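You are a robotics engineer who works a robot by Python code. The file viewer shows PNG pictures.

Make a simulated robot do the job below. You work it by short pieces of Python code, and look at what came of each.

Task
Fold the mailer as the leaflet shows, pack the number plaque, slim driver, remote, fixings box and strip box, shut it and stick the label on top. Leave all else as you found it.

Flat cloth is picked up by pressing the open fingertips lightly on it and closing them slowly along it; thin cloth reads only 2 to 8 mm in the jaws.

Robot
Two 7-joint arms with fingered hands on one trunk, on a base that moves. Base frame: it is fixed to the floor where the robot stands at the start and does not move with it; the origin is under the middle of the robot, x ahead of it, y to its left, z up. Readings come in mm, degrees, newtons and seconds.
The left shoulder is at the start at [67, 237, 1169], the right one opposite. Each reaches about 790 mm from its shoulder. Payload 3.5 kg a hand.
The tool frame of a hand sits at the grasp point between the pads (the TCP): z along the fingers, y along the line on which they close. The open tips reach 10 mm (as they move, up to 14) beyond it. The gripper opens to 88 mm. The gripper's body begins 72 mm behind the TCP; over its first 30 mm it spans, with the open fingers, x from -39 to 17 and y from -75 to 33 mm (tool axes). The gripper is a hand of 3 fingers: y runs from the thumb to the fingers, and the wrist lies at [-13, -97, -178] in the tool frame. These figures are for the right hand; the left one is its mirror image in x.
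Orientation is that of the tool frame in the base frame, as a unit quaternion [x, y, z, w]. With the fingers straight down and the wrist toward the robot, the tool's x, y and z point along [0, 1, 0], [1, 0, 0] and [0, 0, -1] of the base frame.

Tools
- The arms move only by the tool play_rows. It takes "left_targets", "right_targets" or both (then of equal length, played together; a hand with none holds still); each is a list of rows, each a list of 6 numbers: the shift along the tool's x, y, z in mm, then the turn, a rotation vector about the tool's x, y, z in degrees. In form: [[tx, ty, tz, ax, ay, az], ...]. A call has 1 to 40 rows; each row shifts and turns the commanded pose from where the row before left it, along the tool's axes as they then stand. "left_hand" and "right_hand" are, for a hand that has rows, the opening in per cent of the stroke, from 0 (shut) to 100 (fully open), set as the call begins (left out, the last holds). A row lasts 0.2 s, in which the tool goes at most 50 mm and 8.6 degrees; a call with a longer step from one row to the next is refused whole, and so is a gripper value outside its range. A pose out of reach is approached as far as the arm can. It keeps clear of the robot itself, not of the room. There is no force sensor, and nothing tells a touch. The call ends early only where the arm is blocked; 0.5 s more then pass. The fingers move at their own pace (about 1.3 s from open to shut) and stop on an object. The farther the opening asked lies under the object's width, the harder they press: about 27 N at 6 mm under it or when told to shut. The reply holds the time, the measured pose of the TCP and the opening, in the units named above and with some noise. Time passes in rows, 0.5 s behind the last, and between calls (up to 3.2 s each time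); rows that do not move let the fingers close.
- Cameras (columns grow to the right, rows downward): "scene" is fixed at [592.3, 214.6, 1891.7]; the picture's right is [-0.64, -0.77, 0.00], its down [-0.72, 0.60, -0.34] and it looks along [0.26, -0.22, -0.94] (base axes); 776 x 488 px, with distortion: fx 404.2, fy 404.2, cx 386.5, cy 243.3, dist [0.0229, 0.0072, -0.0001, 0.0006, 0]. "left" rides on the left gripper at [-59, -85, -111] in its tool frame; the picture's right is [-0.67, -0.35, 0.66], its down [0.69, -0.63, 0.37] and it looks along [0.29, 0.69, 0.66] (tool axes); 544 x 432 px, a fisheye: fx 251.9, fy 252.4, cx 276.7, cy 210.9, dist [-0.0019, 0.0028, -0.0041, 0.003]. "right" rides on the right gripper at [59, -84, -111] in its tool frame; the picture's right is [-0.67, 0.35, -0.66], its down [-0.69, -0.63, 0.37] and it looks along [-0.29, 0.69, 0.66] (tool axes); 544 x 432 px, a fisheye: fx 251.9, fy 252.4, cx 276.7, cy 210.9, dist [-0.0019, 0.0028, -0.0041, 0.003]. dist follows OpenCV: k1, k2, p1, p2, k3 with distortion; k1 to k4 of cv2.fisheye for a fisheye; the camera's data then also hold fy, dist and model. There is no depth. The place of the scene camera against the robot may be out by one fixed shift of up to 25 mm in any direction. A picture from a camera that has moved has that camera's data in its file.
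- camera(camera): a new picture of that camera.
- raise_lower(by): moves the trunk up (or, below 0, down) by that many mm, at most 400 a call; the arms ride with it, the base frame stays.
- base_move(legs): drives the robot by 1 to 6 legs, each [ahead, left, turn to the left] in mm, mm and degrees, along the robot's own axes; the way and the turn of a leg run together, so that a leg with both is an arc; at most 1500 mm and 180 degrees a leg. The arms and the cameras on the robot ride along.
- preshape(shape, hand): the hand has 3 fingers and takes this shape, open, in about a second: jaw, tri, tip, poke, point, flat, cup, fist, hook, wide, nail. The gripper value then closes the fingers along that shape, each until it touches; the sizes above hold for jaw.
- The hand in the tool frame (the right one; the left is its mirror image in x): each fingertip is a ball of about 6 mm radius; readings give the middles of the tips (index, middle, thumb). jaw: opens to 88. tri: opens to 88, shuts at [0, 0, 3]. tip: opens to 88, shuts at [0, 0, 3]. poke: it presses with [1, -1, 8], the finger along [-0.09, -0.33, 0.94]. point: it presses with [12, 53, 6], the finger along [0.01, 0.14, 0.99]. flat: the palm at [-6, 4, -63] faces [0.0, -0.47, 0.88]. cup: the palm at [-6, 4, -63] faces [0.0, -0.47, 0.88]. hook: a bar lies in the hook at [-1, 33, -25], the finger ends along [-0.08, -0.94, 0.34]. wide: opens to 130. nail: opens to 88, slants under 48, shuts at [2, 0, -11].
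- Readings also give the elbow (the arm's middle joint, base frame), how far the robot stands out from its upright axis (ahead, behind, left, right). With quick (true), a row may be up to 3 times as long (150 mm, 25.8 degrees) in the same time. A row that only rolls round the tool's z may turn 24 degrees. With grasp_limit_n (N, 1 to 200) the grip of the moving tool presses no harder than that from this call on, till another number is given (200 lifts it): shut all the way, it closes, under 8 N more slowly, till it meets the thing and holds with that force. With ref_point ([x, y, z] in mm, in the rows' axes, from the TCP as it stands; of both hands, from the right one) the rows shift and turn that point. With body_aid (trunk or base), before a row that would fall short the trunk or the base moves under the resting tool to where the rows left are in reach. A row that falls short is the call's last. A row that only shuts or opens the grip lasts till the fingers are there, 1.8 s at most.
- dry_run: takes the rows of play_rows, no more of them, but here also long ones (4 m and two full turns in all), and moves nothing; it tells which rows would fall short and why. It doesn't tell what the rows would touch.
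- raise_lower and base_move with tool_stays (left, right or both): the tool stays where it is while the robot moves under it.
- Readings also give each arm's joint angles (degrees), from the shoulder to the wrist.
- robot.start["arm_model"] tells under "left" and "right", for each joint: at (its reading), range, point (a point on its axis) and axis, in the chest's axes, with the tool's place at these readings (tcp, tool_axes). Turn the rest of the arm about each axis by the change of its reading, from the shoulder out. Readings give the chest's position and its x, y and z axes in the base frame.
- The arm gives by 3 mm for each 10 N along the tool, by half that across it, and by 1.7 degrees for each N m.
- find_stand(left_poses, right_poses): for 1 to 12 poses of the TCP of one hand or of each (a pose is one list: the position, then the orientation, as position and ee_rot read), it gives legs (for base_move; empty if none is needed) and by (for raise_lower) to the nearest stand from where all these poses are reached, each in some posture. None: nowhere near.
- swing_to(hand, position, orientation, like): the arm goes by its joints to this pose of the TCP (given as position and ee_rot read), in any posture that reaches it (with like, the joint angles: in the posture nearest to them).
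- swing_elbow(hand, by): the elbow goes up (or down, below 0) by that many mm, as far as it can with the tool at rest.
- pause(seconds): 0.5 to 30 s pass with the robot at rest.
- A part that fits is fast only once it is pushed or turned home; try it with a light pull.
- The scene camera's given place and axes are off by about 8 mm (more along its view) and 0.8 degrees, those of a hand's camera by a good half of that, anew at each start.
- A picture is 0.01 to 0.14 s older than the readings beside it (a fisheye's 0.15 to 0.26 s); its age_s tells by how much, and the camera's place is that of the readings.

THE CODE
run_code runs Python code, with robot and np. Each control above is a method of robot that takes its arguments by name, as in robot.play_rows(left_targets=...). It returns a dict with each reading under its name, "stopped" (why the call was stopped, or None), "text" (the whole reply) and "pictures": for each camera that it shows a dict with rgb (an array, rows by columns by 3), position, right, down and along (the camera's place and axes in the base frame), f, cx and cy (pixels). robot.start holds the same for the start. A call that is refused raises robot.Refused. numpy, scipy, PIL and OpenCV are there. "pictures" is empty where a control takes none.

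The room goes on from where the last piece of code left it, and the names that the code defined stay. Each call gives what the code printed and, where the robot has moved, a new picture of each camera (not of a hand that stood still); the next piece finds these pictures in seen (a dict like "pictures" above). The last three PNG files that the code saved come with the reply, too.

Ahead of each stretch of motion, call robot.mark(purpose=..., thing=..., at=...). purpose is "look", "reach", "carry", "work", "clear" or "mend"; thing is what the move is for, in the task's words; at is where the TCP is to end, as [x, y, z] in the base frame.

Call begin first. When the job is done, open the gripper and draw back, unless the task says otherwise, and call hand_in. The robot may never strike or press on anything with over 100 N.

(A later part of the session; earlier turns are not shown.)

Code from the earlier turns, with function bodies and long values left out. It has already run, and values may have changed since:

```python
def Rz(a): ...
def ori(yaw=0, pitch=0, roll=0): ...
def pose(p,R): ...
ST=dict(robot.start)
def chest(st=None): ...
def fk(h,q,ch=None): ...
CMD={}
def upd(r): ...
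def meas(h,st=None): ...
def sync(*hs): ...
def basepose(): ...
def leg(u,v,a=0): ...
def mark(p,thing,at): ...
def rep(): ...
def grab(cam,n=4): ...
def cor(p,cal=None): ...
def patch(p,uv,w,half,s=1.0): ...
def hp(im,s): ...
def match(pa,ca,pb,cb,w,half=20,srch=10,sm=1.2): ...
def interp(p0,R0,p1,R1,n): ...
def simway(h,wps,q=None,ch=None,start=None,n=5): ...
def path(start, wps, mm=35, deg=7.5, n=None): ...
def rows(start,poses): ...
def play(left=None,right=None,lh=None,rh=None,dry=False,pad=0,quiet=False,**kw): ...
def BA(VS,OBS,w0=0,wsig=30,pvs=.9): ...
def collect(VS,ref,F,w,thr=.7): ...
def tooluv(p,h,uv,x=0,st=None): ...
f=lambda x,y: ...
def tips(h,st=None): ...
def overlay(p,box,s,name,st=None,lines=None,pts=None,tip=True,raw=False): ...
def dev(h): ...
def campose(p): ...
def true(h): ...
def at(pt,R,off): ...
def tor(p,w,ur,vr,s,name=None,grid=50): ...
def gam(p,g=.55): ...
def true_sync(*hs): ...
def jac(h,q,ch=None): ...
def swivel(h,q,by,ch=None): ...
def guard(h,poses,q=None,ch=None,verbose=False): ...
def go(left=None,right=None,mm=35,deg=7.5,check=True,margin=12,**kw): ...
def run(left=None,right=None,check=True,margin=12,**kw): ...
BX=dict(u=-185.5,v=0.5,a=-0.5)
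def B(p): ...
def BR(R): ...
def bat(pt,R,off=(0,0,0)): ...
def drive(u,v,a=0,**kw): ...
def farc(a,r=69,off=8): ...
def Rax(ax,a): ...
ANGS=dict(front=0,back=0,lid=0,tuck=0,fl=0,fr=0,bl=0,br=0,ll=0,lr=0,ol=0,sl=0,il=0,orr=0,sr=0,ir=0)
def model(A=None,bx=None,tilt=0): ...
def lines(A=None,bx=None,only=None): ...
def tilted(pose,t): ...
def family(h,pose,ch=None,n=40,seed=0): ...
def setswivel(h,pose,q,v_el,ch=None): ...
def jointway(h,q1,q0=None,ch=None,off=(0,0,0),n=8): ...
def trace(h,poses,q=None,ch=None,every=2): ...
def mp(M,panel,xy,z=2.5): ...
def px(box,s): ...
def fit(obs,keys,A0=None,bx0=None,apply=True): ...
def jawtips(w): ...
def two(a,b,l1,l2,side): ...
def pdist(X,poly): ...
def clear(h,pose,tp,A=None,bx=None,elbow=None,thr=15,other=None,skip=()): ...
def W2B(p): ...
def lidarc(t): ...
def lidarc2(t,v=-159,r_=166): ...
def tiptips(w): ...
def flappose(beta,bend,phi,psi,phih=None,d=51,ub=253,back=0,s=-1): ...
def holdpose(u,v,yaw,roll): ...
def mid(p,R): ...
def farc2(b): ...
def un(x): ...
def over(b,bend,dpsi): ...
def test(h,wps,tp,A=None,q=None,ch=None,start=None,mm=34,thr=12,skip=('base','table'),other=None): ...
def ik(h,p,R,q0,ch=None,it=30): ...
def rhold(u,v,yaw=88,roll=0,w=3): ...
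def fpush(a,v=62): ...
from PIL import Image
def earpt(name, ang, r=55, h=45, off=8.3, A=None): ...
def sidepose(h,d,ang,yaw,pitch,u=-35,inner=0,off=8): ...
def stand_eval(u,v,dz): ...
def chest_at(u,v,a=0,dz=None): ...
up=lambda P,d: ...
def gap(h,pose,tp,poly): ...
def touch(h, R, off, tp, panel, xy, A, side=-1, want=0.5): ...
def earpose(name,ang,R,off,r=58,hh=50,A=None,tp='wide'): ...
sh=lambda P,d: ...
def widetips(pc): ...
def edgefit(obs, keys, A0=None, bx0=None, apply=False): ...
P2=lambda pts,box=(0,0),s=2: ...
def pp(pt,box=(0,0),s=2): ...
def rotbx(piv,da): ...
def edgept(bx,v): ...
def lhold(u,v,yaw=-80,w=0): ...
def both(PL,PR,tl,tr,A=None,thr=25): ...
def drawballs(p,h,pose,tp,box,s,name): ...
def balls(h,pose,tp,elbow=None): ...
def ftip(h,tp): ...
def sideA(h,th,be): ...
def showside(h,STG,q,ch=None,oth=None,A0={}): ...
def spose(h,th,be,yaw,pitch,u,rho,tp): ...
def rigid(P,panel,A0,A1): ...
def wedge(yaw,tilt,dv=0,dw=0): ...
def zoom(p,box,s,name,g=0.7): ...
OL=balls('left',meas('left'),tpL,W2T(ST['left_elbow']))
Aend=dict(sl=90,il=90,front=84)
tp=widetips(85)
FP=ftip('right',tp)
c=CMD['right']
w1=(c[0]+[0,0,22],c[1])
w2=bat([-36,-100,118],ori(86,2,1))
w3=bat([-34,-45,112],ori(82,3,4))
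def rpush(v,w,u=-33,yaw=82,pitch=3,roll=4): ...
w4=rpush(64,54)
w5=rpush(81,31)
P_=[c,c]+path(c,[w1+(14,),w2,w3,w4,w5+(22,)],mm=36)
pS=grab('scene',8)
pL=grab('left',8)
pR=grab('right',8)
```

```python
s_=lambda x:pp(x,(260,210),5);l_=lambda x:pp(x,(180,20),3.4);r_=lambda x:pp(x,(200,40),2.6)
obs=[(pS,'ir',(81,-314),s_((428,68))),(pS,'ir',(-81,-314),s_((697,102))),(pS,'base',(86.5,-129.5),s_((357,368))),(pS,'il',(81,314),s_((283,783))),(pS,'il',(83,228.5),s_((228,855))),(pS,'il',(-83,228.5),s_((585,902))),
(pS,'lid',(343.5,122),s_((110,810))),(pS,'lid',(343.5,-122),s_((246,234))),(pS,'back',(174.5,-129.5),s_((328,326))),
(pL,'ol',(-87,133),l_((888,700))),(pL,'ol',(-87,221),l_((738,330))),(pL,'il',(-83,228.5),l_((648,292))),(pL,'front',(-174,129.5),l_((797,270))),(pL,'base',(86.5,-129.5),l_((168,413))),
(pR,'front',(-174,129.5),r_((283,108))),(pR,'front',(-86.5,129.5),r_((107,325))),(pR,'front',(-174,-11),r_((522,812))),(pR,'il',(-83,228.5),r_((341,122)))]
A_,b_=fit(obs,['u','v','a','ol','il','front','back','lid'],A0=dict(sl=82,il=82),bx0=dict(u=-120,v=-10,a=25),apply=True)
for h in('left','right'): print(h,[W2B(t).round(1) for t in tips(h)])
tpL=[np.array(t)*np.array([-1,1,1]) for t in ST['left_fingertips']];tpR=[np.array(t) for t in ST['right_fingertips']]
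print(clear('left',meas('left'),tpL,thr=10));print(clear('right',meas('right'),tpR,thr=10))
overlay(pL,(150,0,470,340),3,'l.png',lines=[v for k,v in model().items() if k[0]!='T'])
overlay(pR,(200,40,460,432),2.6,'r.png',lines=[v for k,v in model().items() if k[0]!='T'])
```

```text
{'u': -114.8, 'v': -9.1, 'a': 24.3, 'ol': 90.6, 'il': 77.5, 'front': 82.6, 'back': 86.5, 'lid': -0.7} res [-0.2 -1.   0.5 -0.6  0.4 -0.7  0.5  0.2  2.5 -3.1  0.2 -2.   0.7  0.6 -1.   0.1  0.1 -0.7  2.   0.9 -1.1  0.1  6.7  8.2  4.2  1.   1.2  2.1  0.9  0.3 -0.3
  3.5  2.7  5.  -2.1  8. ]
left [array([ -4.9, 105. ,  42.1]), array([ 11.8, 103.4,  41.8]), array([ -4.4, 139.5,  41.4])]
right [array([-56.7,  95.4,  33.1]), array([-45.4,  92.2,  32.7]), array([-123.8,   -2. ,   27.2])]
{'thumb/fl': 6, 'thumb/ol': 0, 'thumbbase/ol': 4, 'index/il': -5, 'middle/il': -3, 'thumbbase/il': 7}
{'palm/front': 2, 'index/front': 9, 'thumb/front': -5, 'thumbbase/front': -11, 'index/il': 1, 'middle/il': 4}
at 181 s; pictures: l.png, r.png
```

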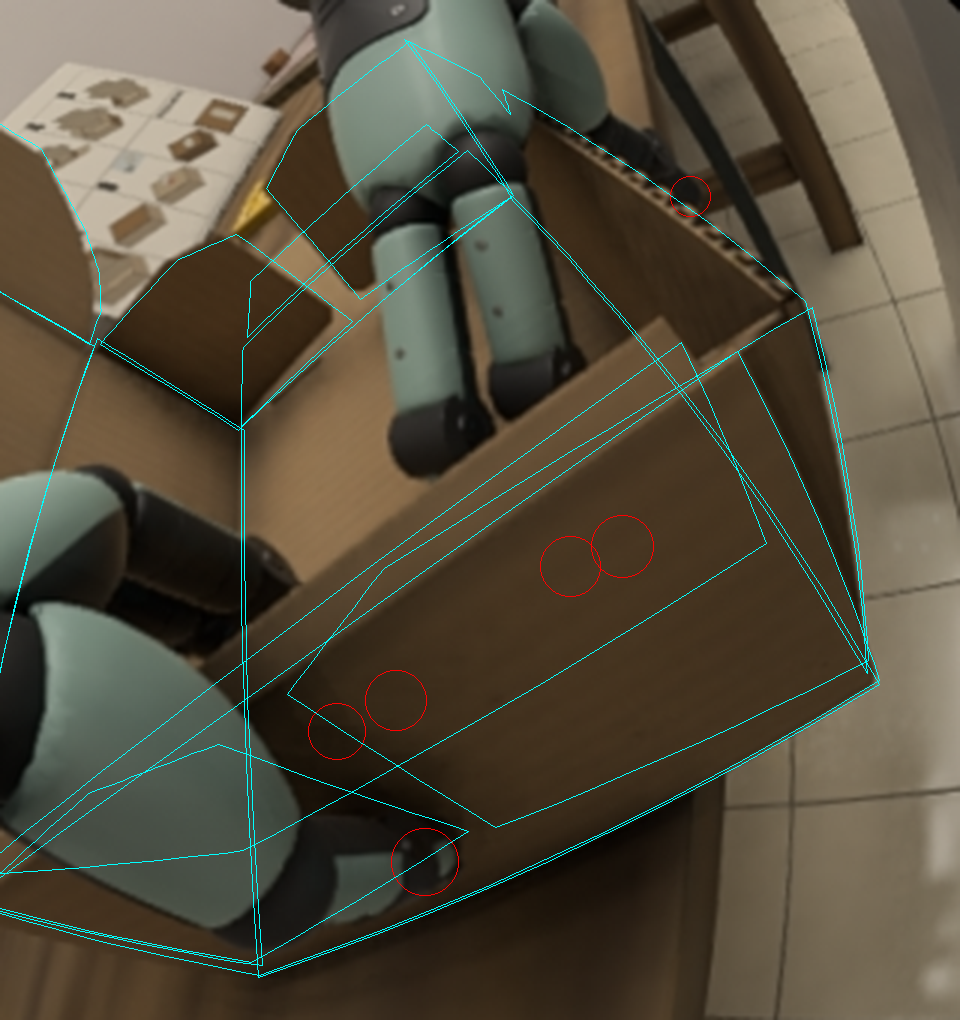

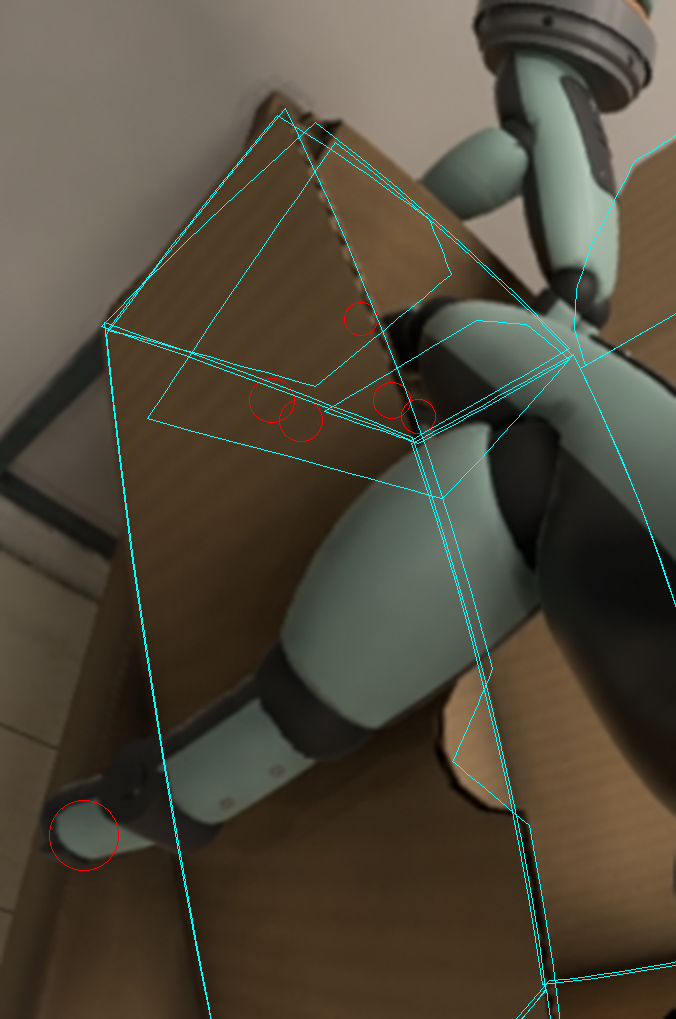

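```python
ANGS.update(sl=81,il=81)
BX0=dict(BX)
def relpose(P_): return (W2B(P_[0]),Rz(-BX['a'])@P_[1])
Lrel=relpose(meas('left'));Lrel=(np.array([Lrel[0][0],Lrel[0][1],CMD['left'][0][2]+.5]),Rz(-BX['a'])@CMD['left'][1])
c=CMD['right'];r1=(c[0]+BR(np.eye(3))@np.array([0,-9,14]),c[1]);r2=(c[0]+BR(np.eye(3))@np.array([2,-22,84]),c[1])
test('right',[r1,r2],tpR,other=balls('left',meas('left'),tpL),thr=12,skip=('table',))
BX.update(u=-175,v=-8,a=-2)
Lg=(B(Lrel[0]),BR(Lrel[1]));print(Lg[0],CMD['left'][0])
r3=rpush(30,114)
guard('left',path(CMD['left'],[Lg],deg=4))
OL=balls('left',Lg,tpL)
test('right',[r3,rpush(70,62),rpush(88,30),rpush(117,21)],tp,start=r2,other=OL,thr=14,skip=('table',),A=dict(sl=90,il=90))
BX.update(BX0)
```

```text
3 rows {'thumb/front': 1, 'thumbbase/front': 4}
right clear {'block': 133, 'wall': 491, 'table': 264, 'lim': 37} e 0.000 end q [ 41.  19. -38.  79.  89. -80. -17.] elbow [-424. -308.  264.] wrist [-201. -128.  278.]
[-174.90775827  116.49468311   42.7153853 ] [-170.36663186   99.25725421   42.2153853 ]
left clear {'block': 730, 'wall': 41, 'table': 276, 'lim': 46} e 0.000 end q [ 34.  25. -28.  68.  94. -79. -40.] elbow [-449.  322.  253.] wrist [-181.  224.  215.]
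5 rows {'middle/other': 4, 'index/base': 11, 'middle/base': 11, 'thumb/base': 5, 'index/fl': 2, 'middle/fl': 2, 'index/ol': 6, 'middle/ol': 7, 'index/il': 1, 'middle/il': 1, 'palm/other': 14}
right clear {'block': 119, 'wall': 430, 'table': 262, 'lim': 26} e 0.000 end q [ 41.   3. -40.  55.  79. -65. -33.] elbow [-432. -228.  250.] wrist [-210.  -58.  184.]
at 181 s; pictures: none, as the robot has not moved
```

```python
PRr=path(c,[r1+(14,),r2],mm=30);n1=len(PRr)
PLl=path(CMD['left'],[Lg],deg=4)
PR2=path(r2,[r3],mm=30,n=len(PLl))
mark('mend','the mailer, turned back square',Lg[0])
run(left=[CMD['left']]*n1+PLl,right=PRr+PR2)
pS=grab('scene',6);pL=grab('left',6);pR=grab('right',6)
zoom(pS,(260,210,470,430),4.5,'s.png')
Image.fromarray(pL['rgb']).resize((1088,864),Image.LANCZOS).save('l.png')
Image.fromarray(pR['rgb']).resize((1088,864),Image.LANCZOS).save('r.png')
```

```text
left clear {'block': 727, 'wall': 41, 'table': 276, 'lim': 45} e 0.000 end q [ 34.  25. -28.  68.  94. -79. -40.] elbow [-449.  321.  252.] wrist [-181.  224.  215.]
right clear {'block': 115, 'wall': 487, 'table': 264, 'lim': 35} e 0.001 end q [ 38.  22. -38.  84.  90. -81. -16.] elbow [-435. -327.  259.] wrist [-214. -145.  277.]
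dry 11 rows ok
t 184.0 stopped None base [-655.8  -12.2   -0.6] chest z 1253.4
left [-173.3  116.6   43. ]  err [1.6 0.1 0.3] rot [-0.1 -0.2  0.2] w 25.0 wide elbow [-448.  326.  252.] q [ 33.  26. -28.  71.  94. -78. -39.]
    tips [[-4.0, 20.0, 1.5], [10.3, 20.5, 2.1], [-1.1, -9.9, 1.2]] -> [[-173.0, 96.1, 42.6], [-158.9, 98.6, 41.8], [-176.5, 125.9, 41.2]]
right [-218.1  -34.6  106. ]  err [1.7 1.5 0.4] rot [-0.1 -0.1 -0. ] w 110.8 wide elbow [-436. -329.  257.] q [ 38.  22. -37.  86.  89. -82. -15.]
    tips [[4.8, 60.6, -5.9], [-9.8, 60.8, -3.0], [-0.2, -62.2, -4.5]] -> [[-211.9, 25.4, 115.3], [-197.7, 23.3, 111.4], [-228.4, -96.1, 107.3]]
at 184 s; pictures: scene, right, left, s.png, l.png, r.png
```

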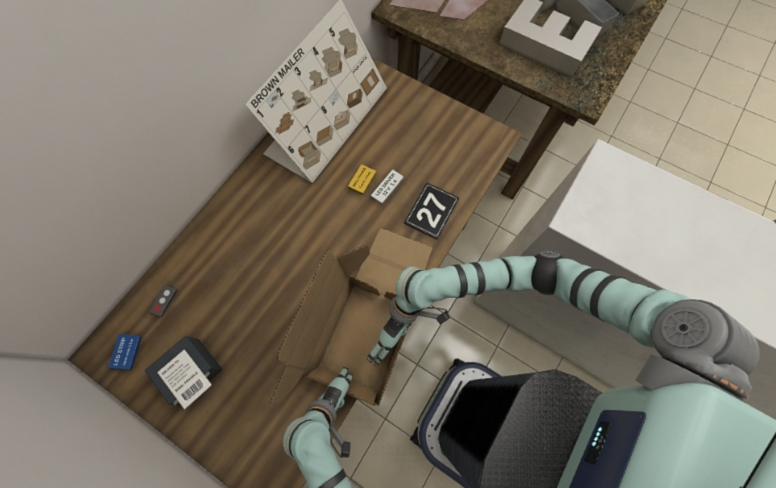

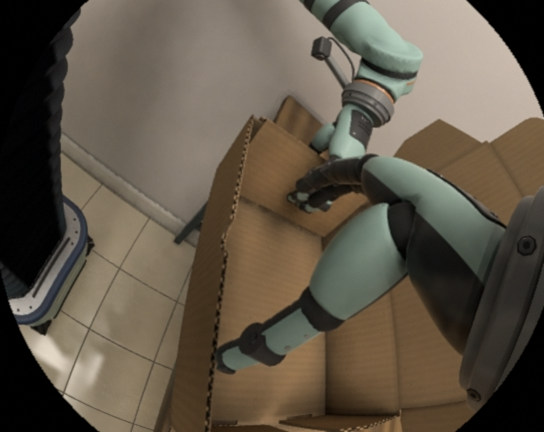

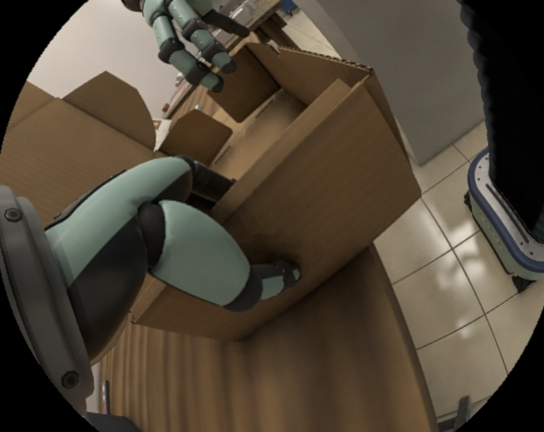

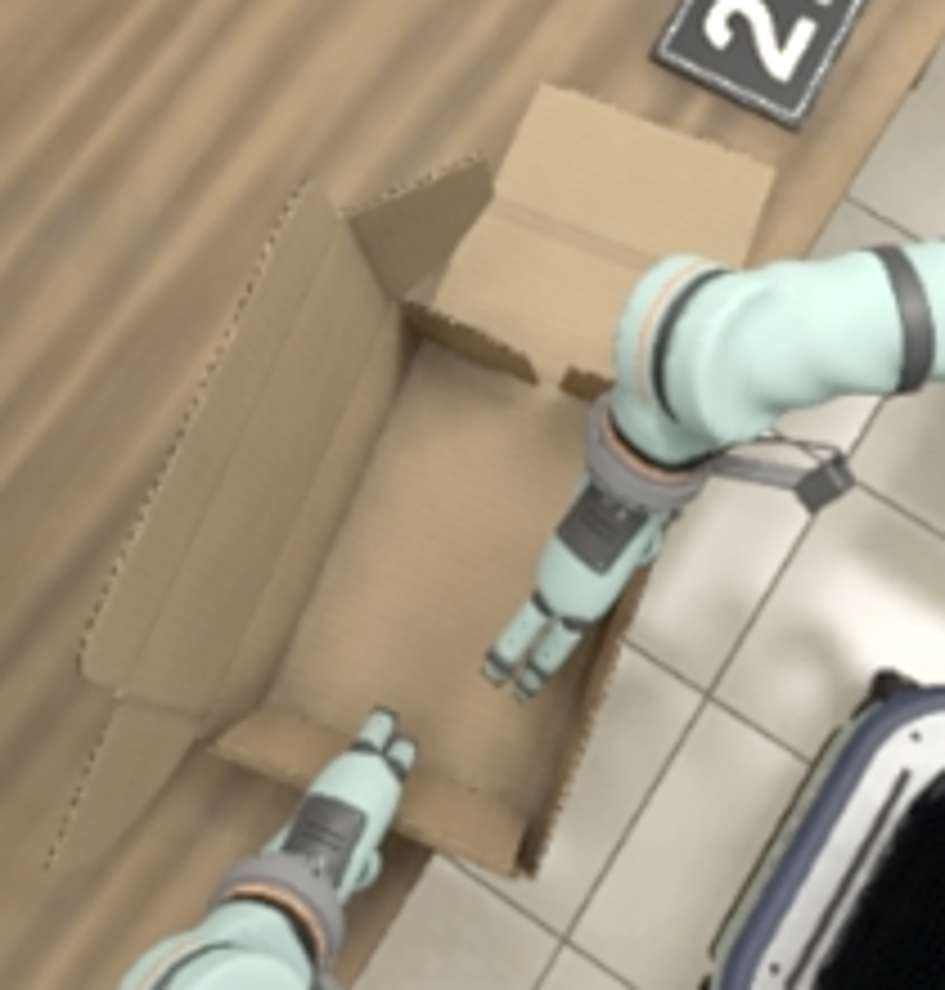

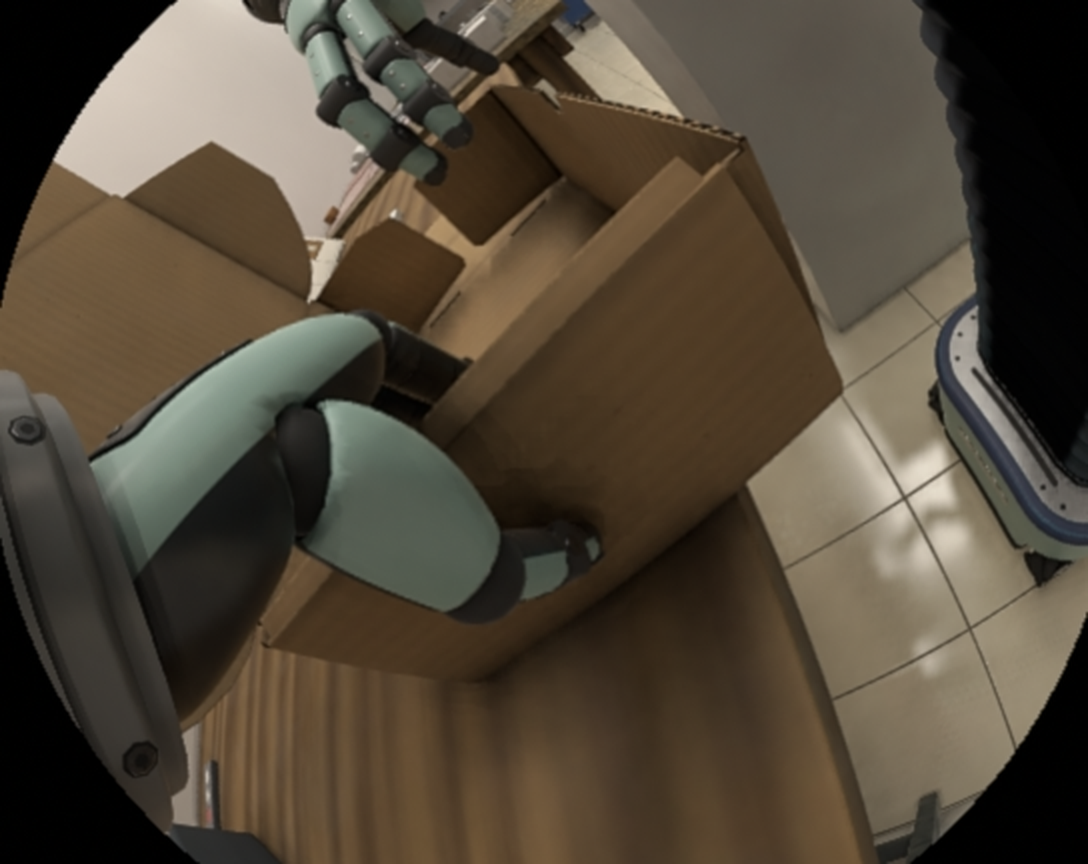

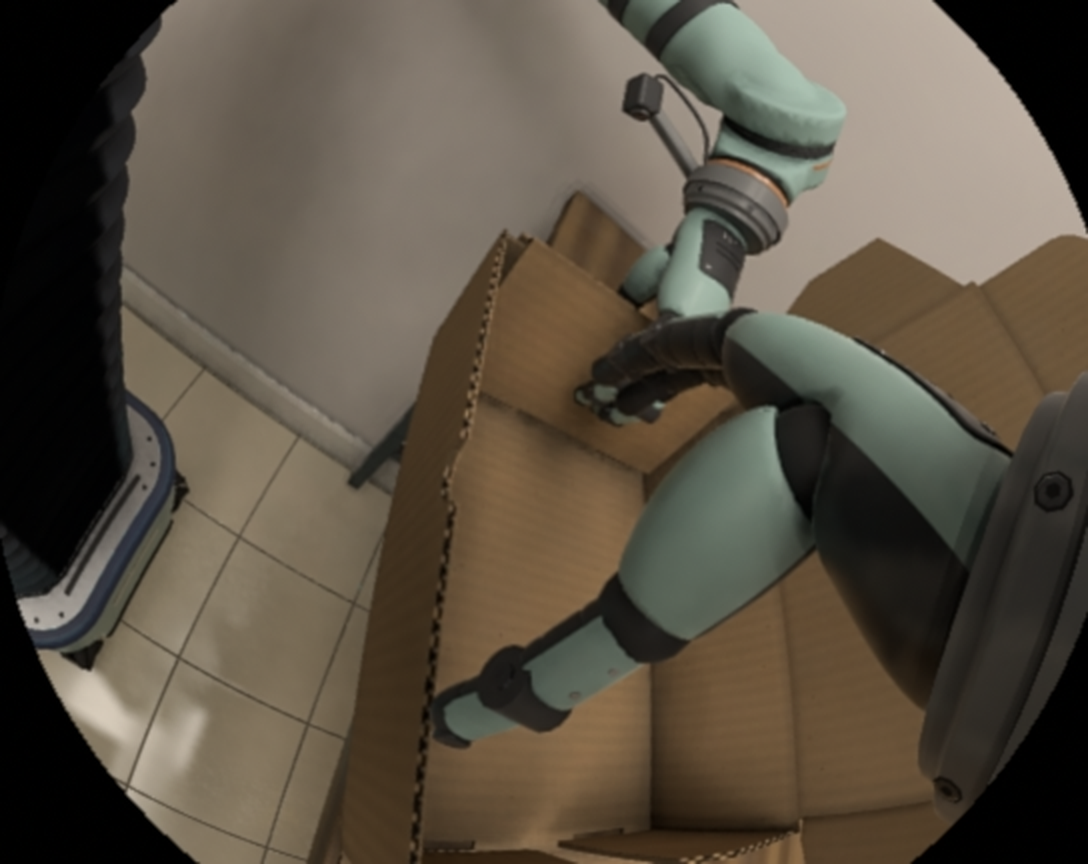

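```python
s_=lambda x:pp(x,(260,210),4.5);l_=lambda x:pp(x,(0,0),2);r_=l_
obs=[(pS,'ir',(81,-314),s_((543,86))),(pS,'ir',(-81,-314),s_((775,168))),(pS,'base',(86.5,-129.5),s_((420,338))),(pS,'il',(81,314),s_((262,706))),(pS,'il',(83,228.5),s_((213,746))),(pS,'il',(-83,228.5),s_((517,870))),
(pS,'lid',(343.5,122),s_((120,698))),(pS,'lid',(343.5,-122),s_((345,218))),(pS,'back',(174.5,-129.5),s_((400,303))),
(pL,'ol',(-87,133),l_((842,392))),(pL,'ol',(-87,221),l_((724,166))),(pL,'ol',(87,133),l_((487,681))),(pL,'ol',(87,221),l_((272,646))),(pL,'front',(-174,129.5),l_((745,141))),(pL,'base',(-86.5,-129.5),l_((563,176))),(pL,'front',(-174,-129.5),l_((494,87))),
(pR,'front',(-174,129.5),r_((505,233))),(pR,'il',(81,314),r_((646,473))),(pR,'il',(-83,228.5),r_((533,238))),(pR,'base',(86.5,-129.5),r_((651,828))),(pR,'back',(174.5,-129.5),r_((802,820)))]
A_,b_=fit(obs,['u','v','a','ol','il','front','back','lid'],A0=dict(sl=85,il=85),bx0=dict(u=-150,v=-10,a=8),apply=True)
for h in('left','right'): print(h,[W2B(t).round(1) for t in tips(h)])
overlay(pL,(100,0,470,360),2.6,'l.png',lines=[v for k,v in model().items() if k[0]!='T'])
overlay(pR,(150,80,460,432),2.8,'r.png',lines=[v for k,v in model().items() if k[0]!='T'])
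zoom(pR,(225,100,375,260),6,'s.png')
```

```text
{'u': -146.3, 'v': -8.7, 'a': 11.1, 'ol': 89.4, 'il': 80.9, 'front': 83.3, 'back': 82.7, 'lid': 5.9} res [-1.  -1.  -0.3 -0.2 -0.  -0.4  1.3  0.8  2.  -1.1 -1.  -1.2  0.2  1.1 -0.4 -0.6 -2.  -1.9  1.5 -1.7  0.4  1.7 -3.9  0.6 -0.   0.3  0.6  0.2  2.2  0.6 -2.4
 -0.7  1.1 -0.5 -1.   0.5 -1.5  4.1  1.   1.5 -0.8  5.7]
left [array([ -6.1, 108. ,  42.6]), array([  8.2, 107.8,  41.8]), array([ -3.8, 137.9,  41.2])]
right [array([-57.9,  46.1, 115.3]), array([-44.3,  41.3, 111.4]), array([-97.4, -70. , 107.3])]
at 184 s; pictures: l.png, r.png, s.png
```

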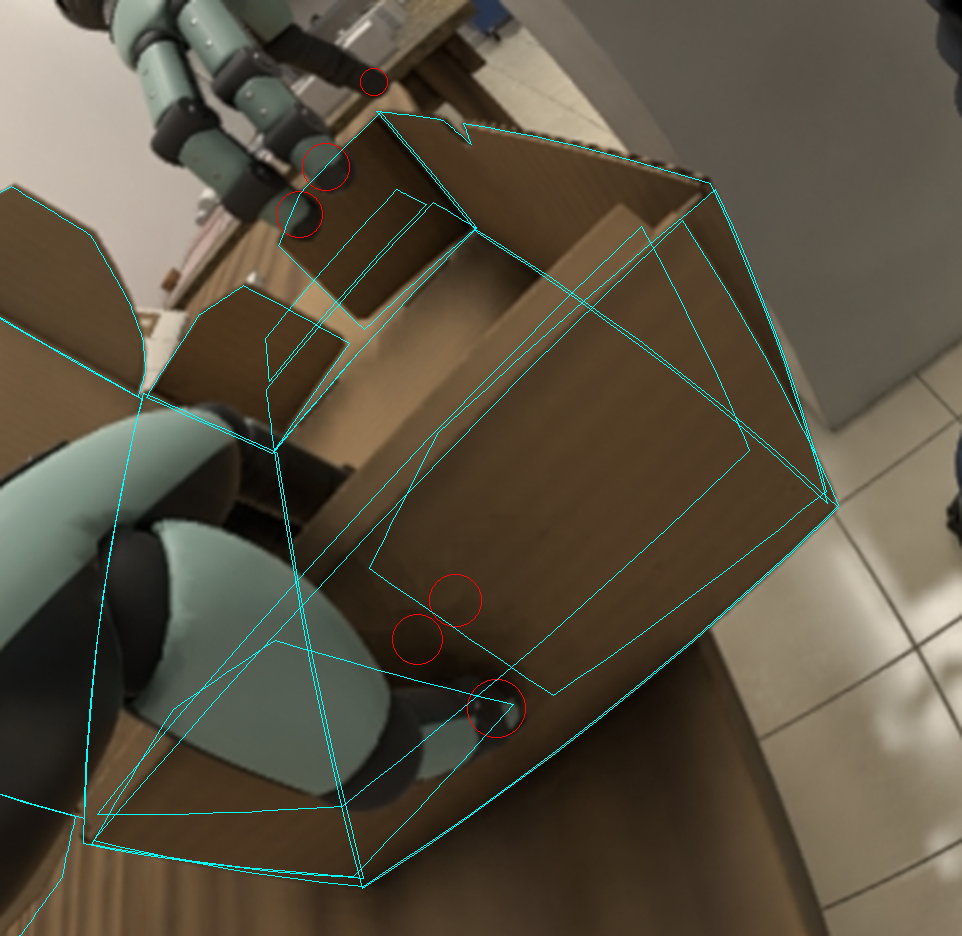

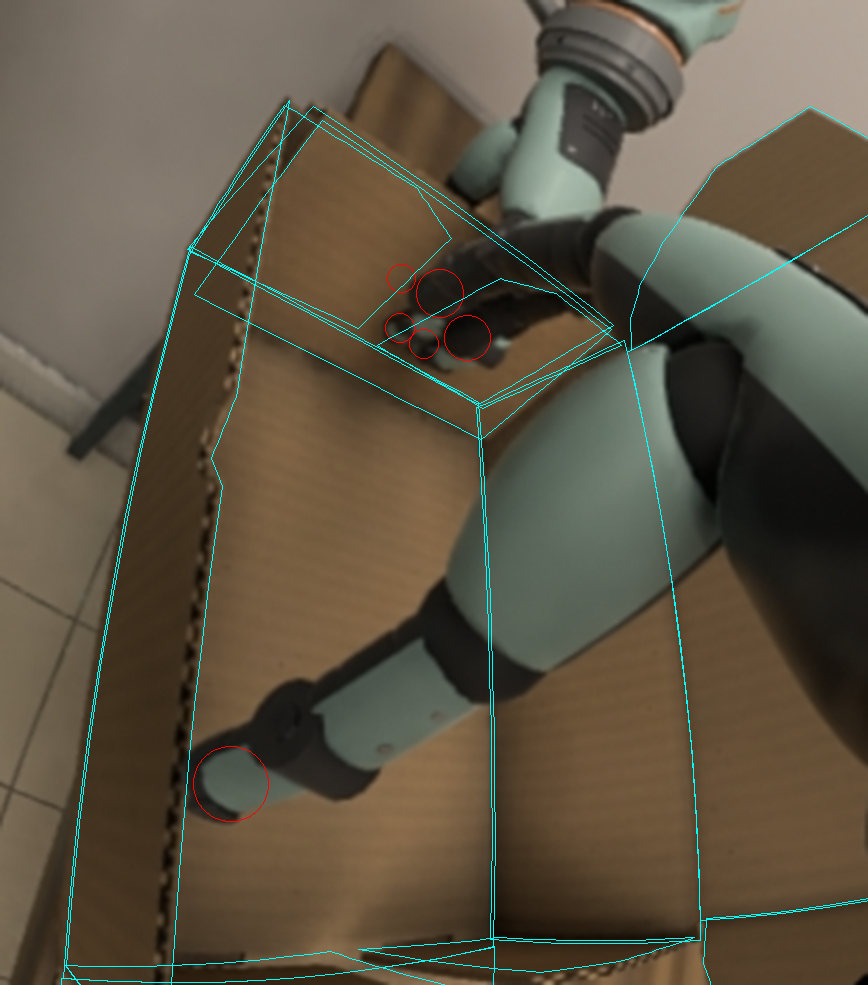

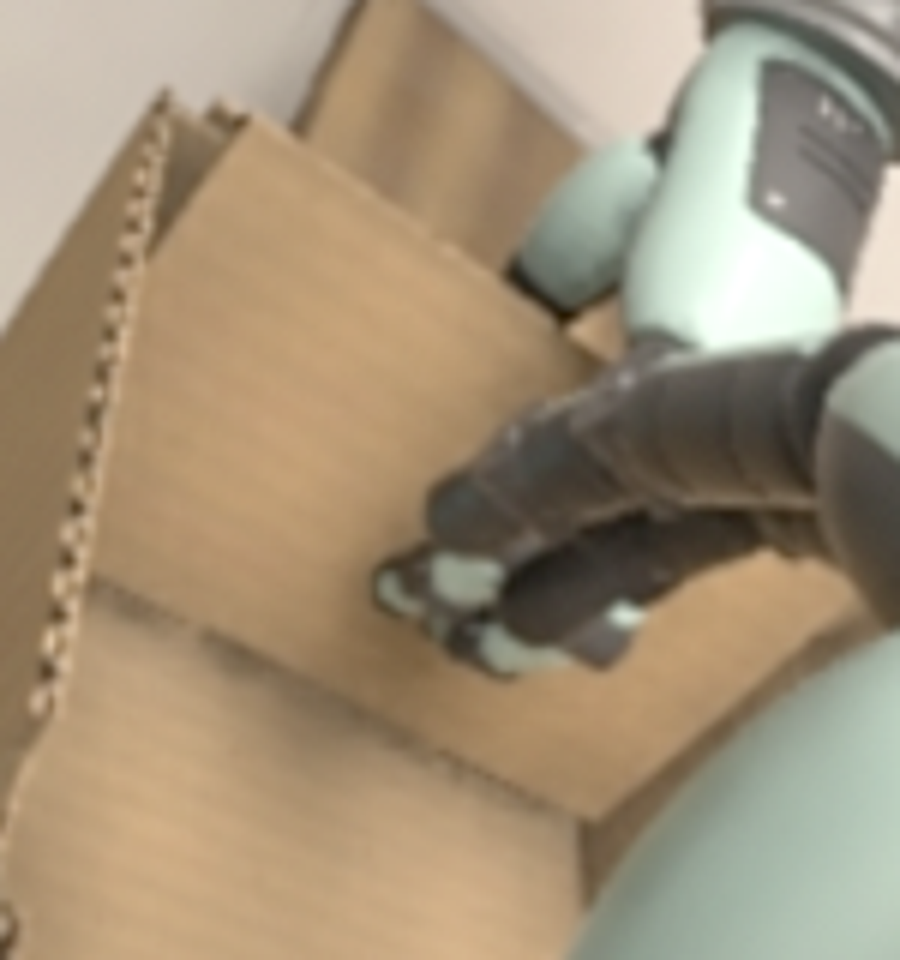

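```python
def rpush(v,w,u=-31,yaw=80,pitch=3,roll=4): return bat([u,v,w],ori(yaw,pitch,roll),FP)
tpL=[np.array(t)*np.array([-1,1,1]) for t in ST['left_fingertips']];OL=balls('left',meas('left'),tpL)
wps=[rpush(52,100),rpush(74,56),rpush(95,26),rpush(120,22)]
test('right',wps,tp,other=OL,thr=14,skip=('table','fl','ol','il'),mm=10)
mark('work','left inner side wall of the mailer',wps[-1][0])
go(right=[wps[0],wps[1],wps[2]+(22,),wps[3]+(6,)],mm=30)
for h in('left','right'): print(h,[W2B(t).round(1) for t in tips(h)])
pS=grab('scene',6);pL=grab('left',6);pR=grab('right',6)
zoom(pS,(260,210,470,430),4.5,'s.png')
Image.fromarray(pL['rgb']).resize((1088,864),Image.LANCZOS).save('l.png')
Image.fromarray(pR['rgb']).resize((1088,864),Image.LANCZOS).save('r.png')
```

```text
15 rows {'thumb/front': 11, 'middle/other': -3, 'thumb/base': 6, 'middle/base': 12, 'index/base': 12, 'palm/other': 9}
right clear {'block': 124, 'wall': 435, 'table': 262, 'lim': 24} e 0.001 end q [ 48.   1. -38.  41.  91. -72. -50.] elbow [-406. -207.  275.] wrist [-174.  -63.  185.]
right clear {'block': 143, 'wall': 435, 'table': 262, 'lim': 24} e 0.000 end q [ 48.   1. -38.  41.  91. -72. -50.] elbow [-405. -207.  275.] wrist [-174.  -63.  185.]
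dry 9 rows ok
t 186.3 stopped None base [-655.8  -12.2   -0.6] chest z 1252.5
left [-174.4  120.1   43.1]  err [0.5 3.6 0.4] rot [ 0.  -0.1  0.3] w 18.4 wide elbow [-451.  327.  249.] q [ 32.  26. -28.  71.  94. -79. -39.]
    tips [[-6.5, 12.0, 2.0], [9.8, 17.9, 2.0], [5.2, -8.2, 0.7]] -> [[-178.1, 106.9, 41.8], [-161.0, 104.6, 41.8], [-171.1, 129.1, 41.8]]
right [-196.8   39.7   13.3]  err [ 4.2 -2.9 -0.3] rot [ 0.4 -0.5 -0.1] w 108.1 wide elbow [-406. -211.  272.] q [ 47.   2. -38.  44.  90. -72. -49.]
    tips [[4.8, 60.6, -5.9], [-9.2, 58.1, -2.4], [0.2, -60.1, -5.1]] -> [[-202.3, 99.7, 23.0], [-188.5, 97.7, 18.5], [-195.7, -20.6, 14.8]]
left [array([ -9.1, 119.5,  41.8]), array([  7.3, 114. ,  41.8]), array([  2.1, 140. ,  41.8])]
right [array([-34.1, 117.1,  23. ]), array([-21. , 112.5,  18.5]), array([-50.8,  -2.2,  14.8])]
at 186 s; pictures: scene, right, left, s.png, l.png, r.png
```

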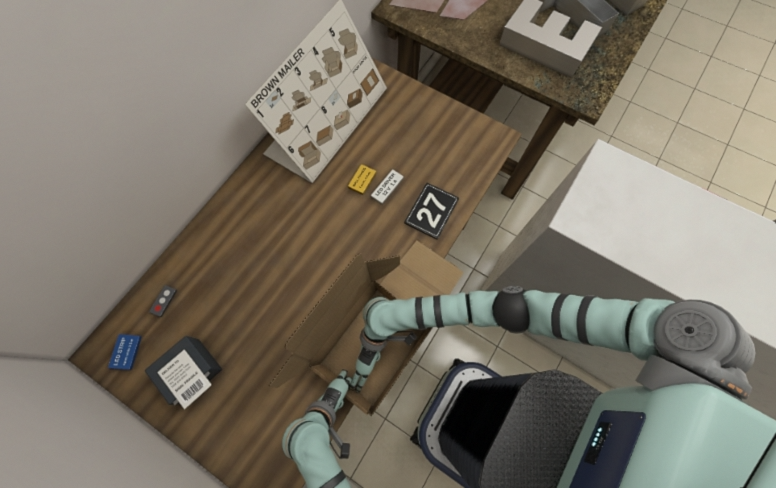

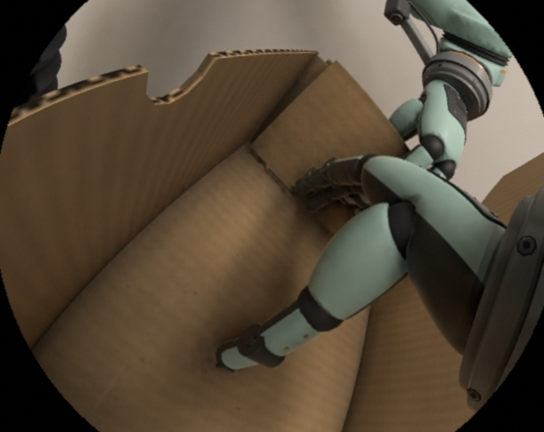

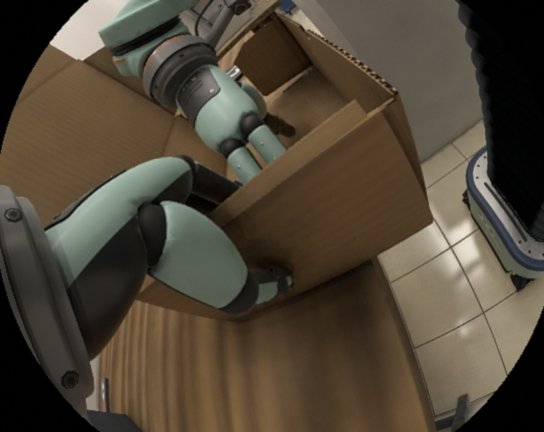

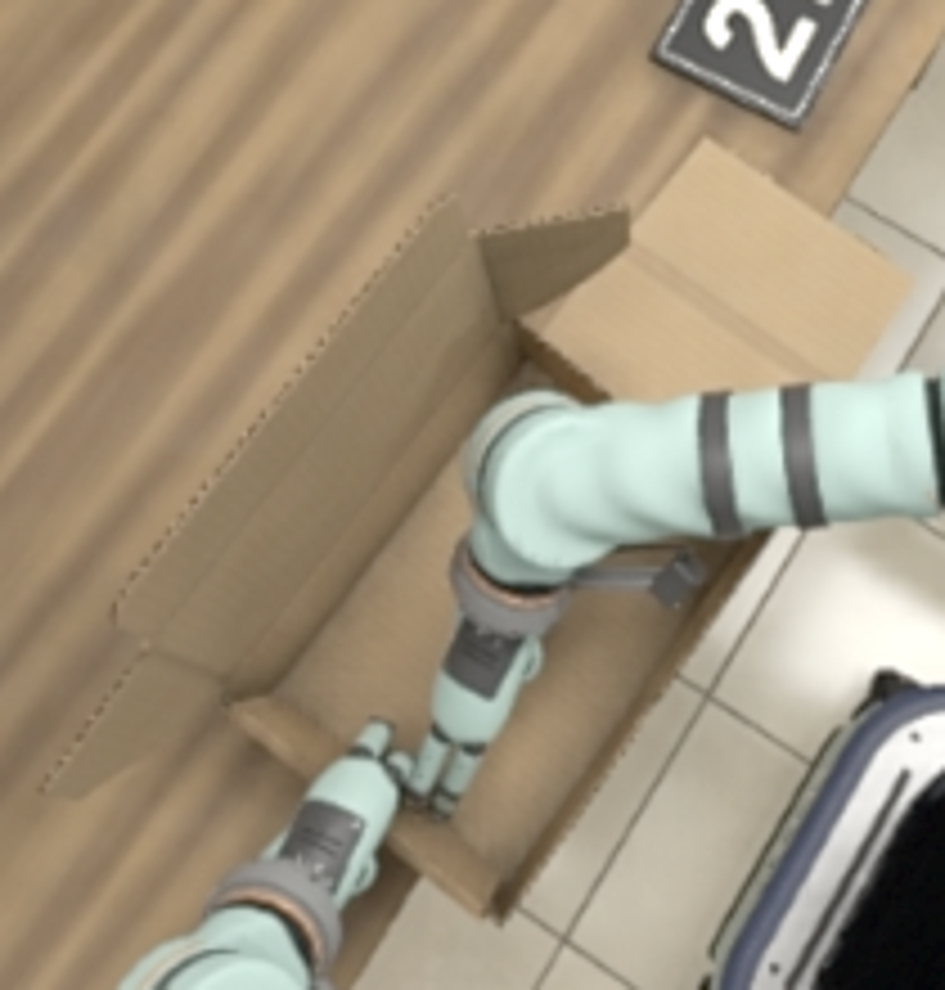

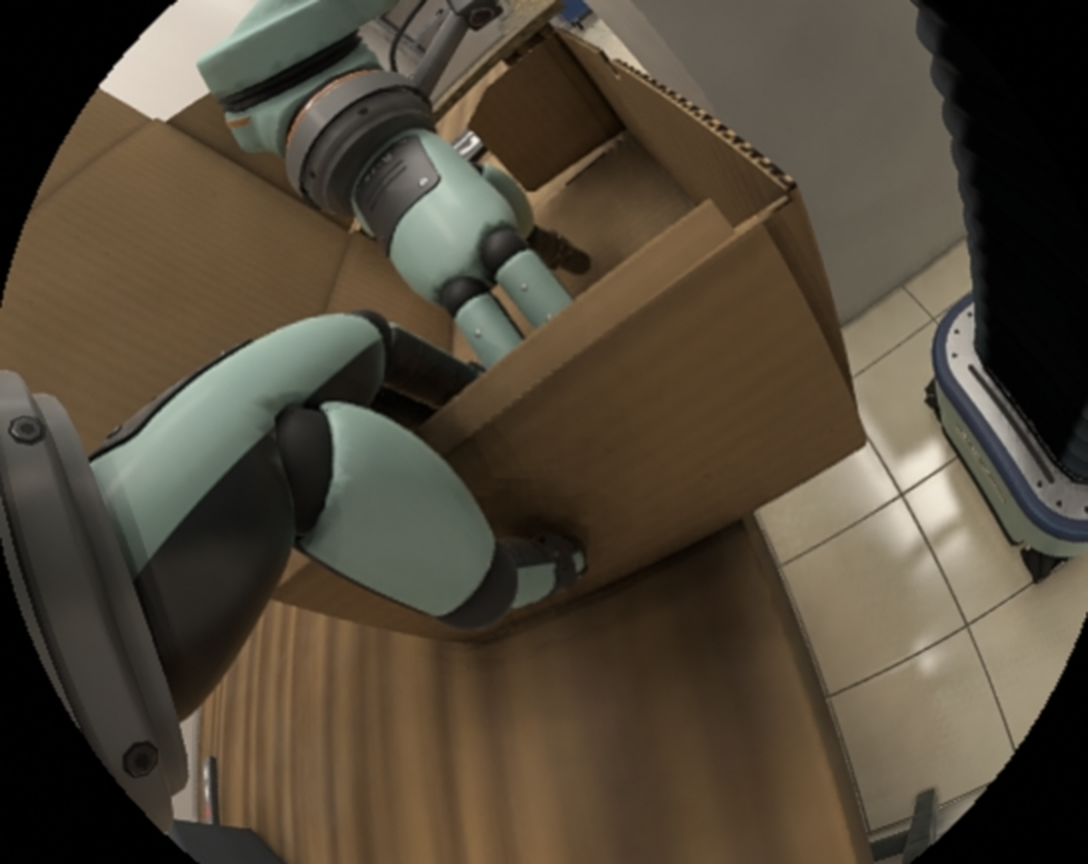

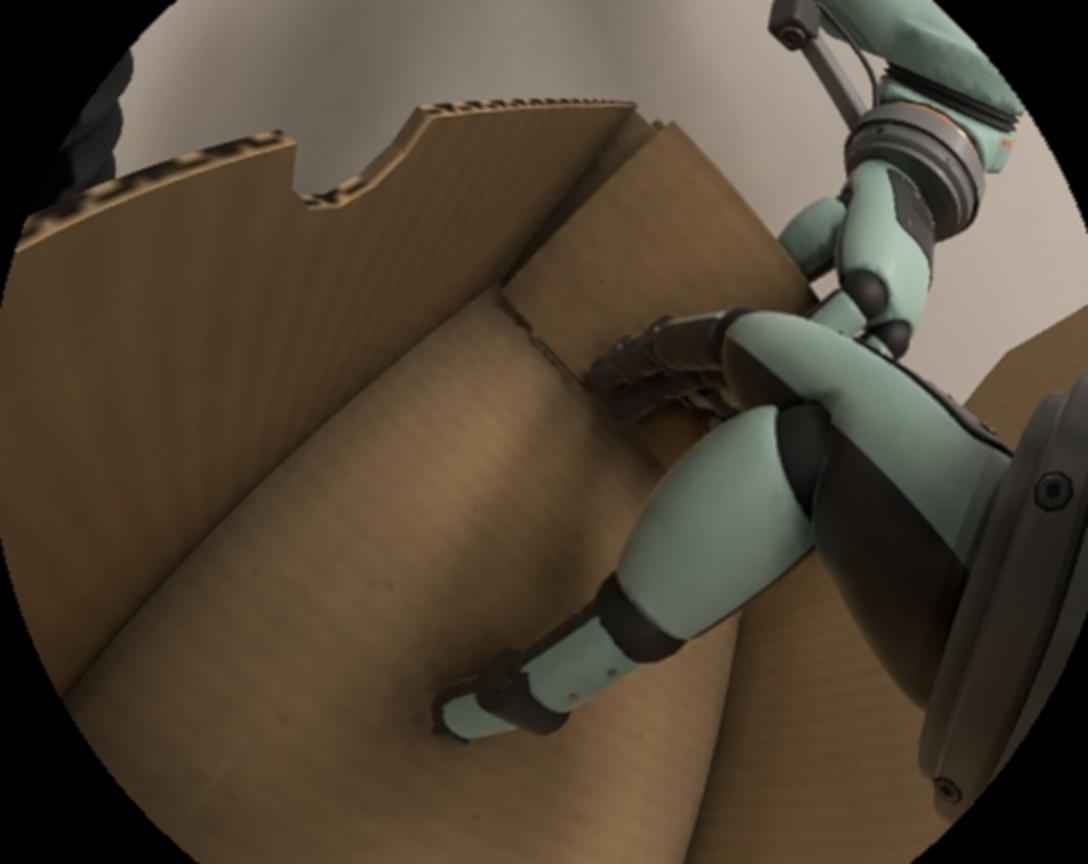

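```python
pR=grab('right',12);pL=grab('left',8)
zoom(pR,(235,125,325,225),10,'r.png',g=.8)
zoom(pR,(280,35,380,115),10,'s.png',g=.8)
zoom(pL,(320,60,440,160),8,'l.png',g=.8)
```

```text
at 186 s; pictures: r.png, s.png, l.png
```

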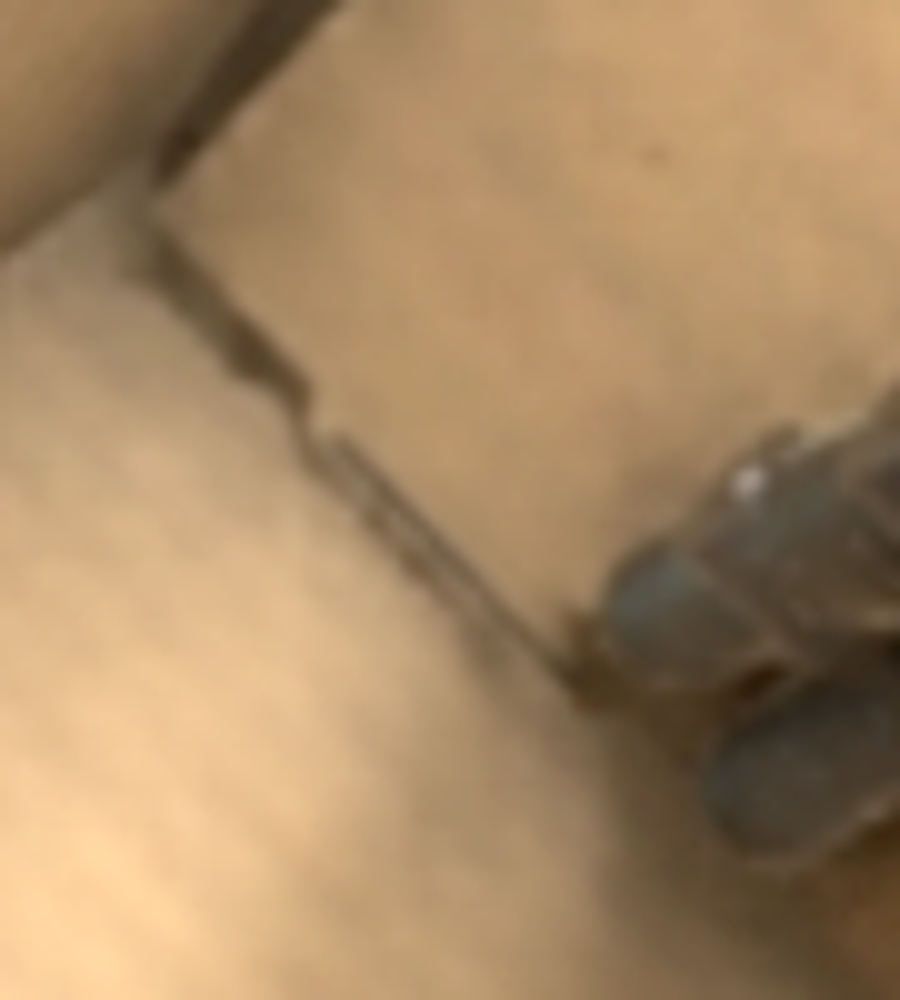

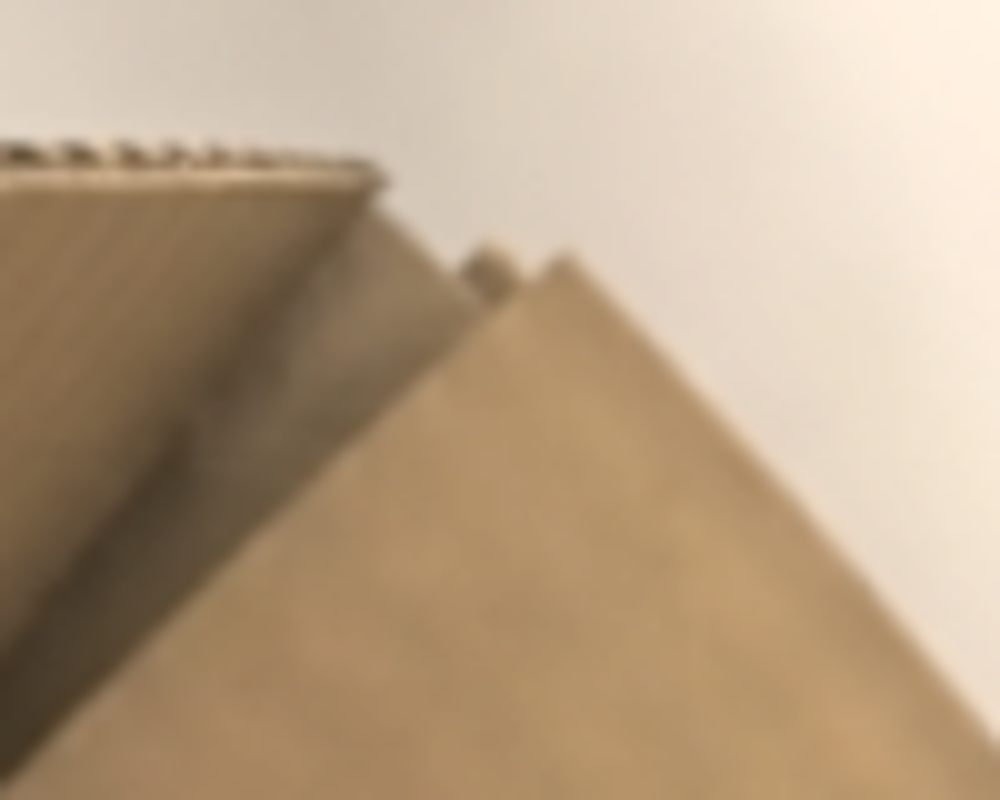

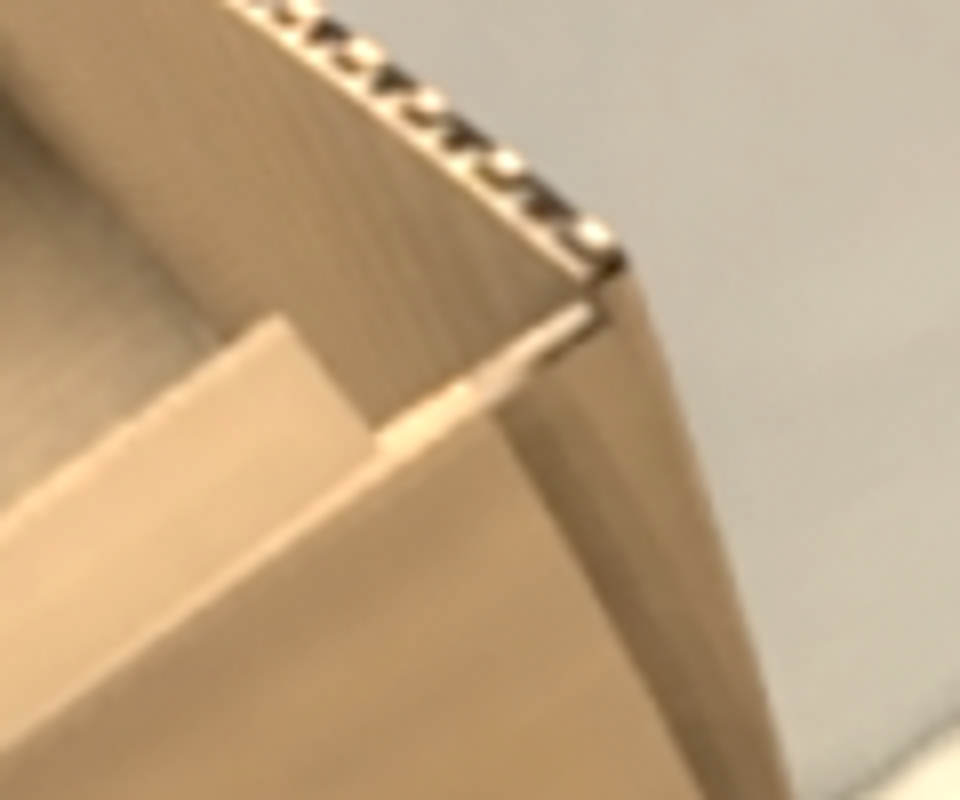

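```python
pS=grab('scene',6)
s_=lambda x:pp(x,(260,210),4.5);l_=lambda x:pp(x,(0,0),2);r_=l_
obs=[(pS,'ir',(81,-314),s_((706,140))),(pS,'ir',(-81,-314),s_((912,280))),(pS,'lid',(343.5,122),s_((149,648))),(pS,'lid',(343.5,-122),s_((477,235))),(pS,'back',(174.5,-129.5),s_((515,320))),
(pL,'ol',(-87,133),l_((865,442))),(pL,'ol',(-87,221),pp((492,412),(320,60),8)),(pL,'ol',(87,133),l_((472,643))),(pL,'front',(-174,129.5),pp((590,285),(320,60),8)),(pL,'base',(-86.5,-129.5),l_((627,131))),(pL,'front',(-174,-129.5),l_((552,28))),
(pR,'front',(-174,129.5),pp((385,182),(280,35),10)),(pR,'front',(-174,11),r_((428,112))),(pR,'front',(-174,-11),r_((296,143)))]
A_,b_=fit(obs,['u','v','a','ol','front','back','lid'],A0=dict(sl=88,il=88),bx0=dict(u=-185,v=-10,a=-8),apply=True)
for h in('left','right'): print(h,[W2B(t).round(1) for t in tips(h)])
slot=[B(x) for x in[(-63,123,2.5),(-29,123,2.5),(-29,126,2.5),(-63,126,2.5),(-63,123,2.5)]]
M=model()
wall=[mp(M,'il',x,z=0) for x in [(-83,228.5),(-81,314),(-62,314),(-62,317),(-30,317),(-30,314),(81,314)]]
overlay(pR,(235,35,380,225),6,'r.png',lines=[slot,wall,M['base'],M['ol']],tip=False)
# size of slots from the right side pictures
```

```text
{'u': -175.3, 'v': -6.9, 'a': -3.1, 'ol': 91.2, 'front': 84.4, 'back': 88.8, 'lid': -2.7} res [-2.4 -1.3 -0.6 -1.  -0.2  2.8 -0.9  0.2 -0.3  0.5  3.9  2.2  0.1 -0.1 -3.6 -2.7  5.5  4.5  6.7 -2.5  5.6 -2.5  0.7  0.6  0.   3.3 -3.1  1. ]
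left [array([ -9. , 113.5,  41.8]), array([  8.3, 112.2,  41.8]), array([ -3.1, 136.1,  41.8])]
right [array([-32.7, 105. ,  23. ]), array([-18.8, 103.7,  18.5]), array([-19.5, -14.8,  14.8])]
at 186 s; pictures: r.png
```

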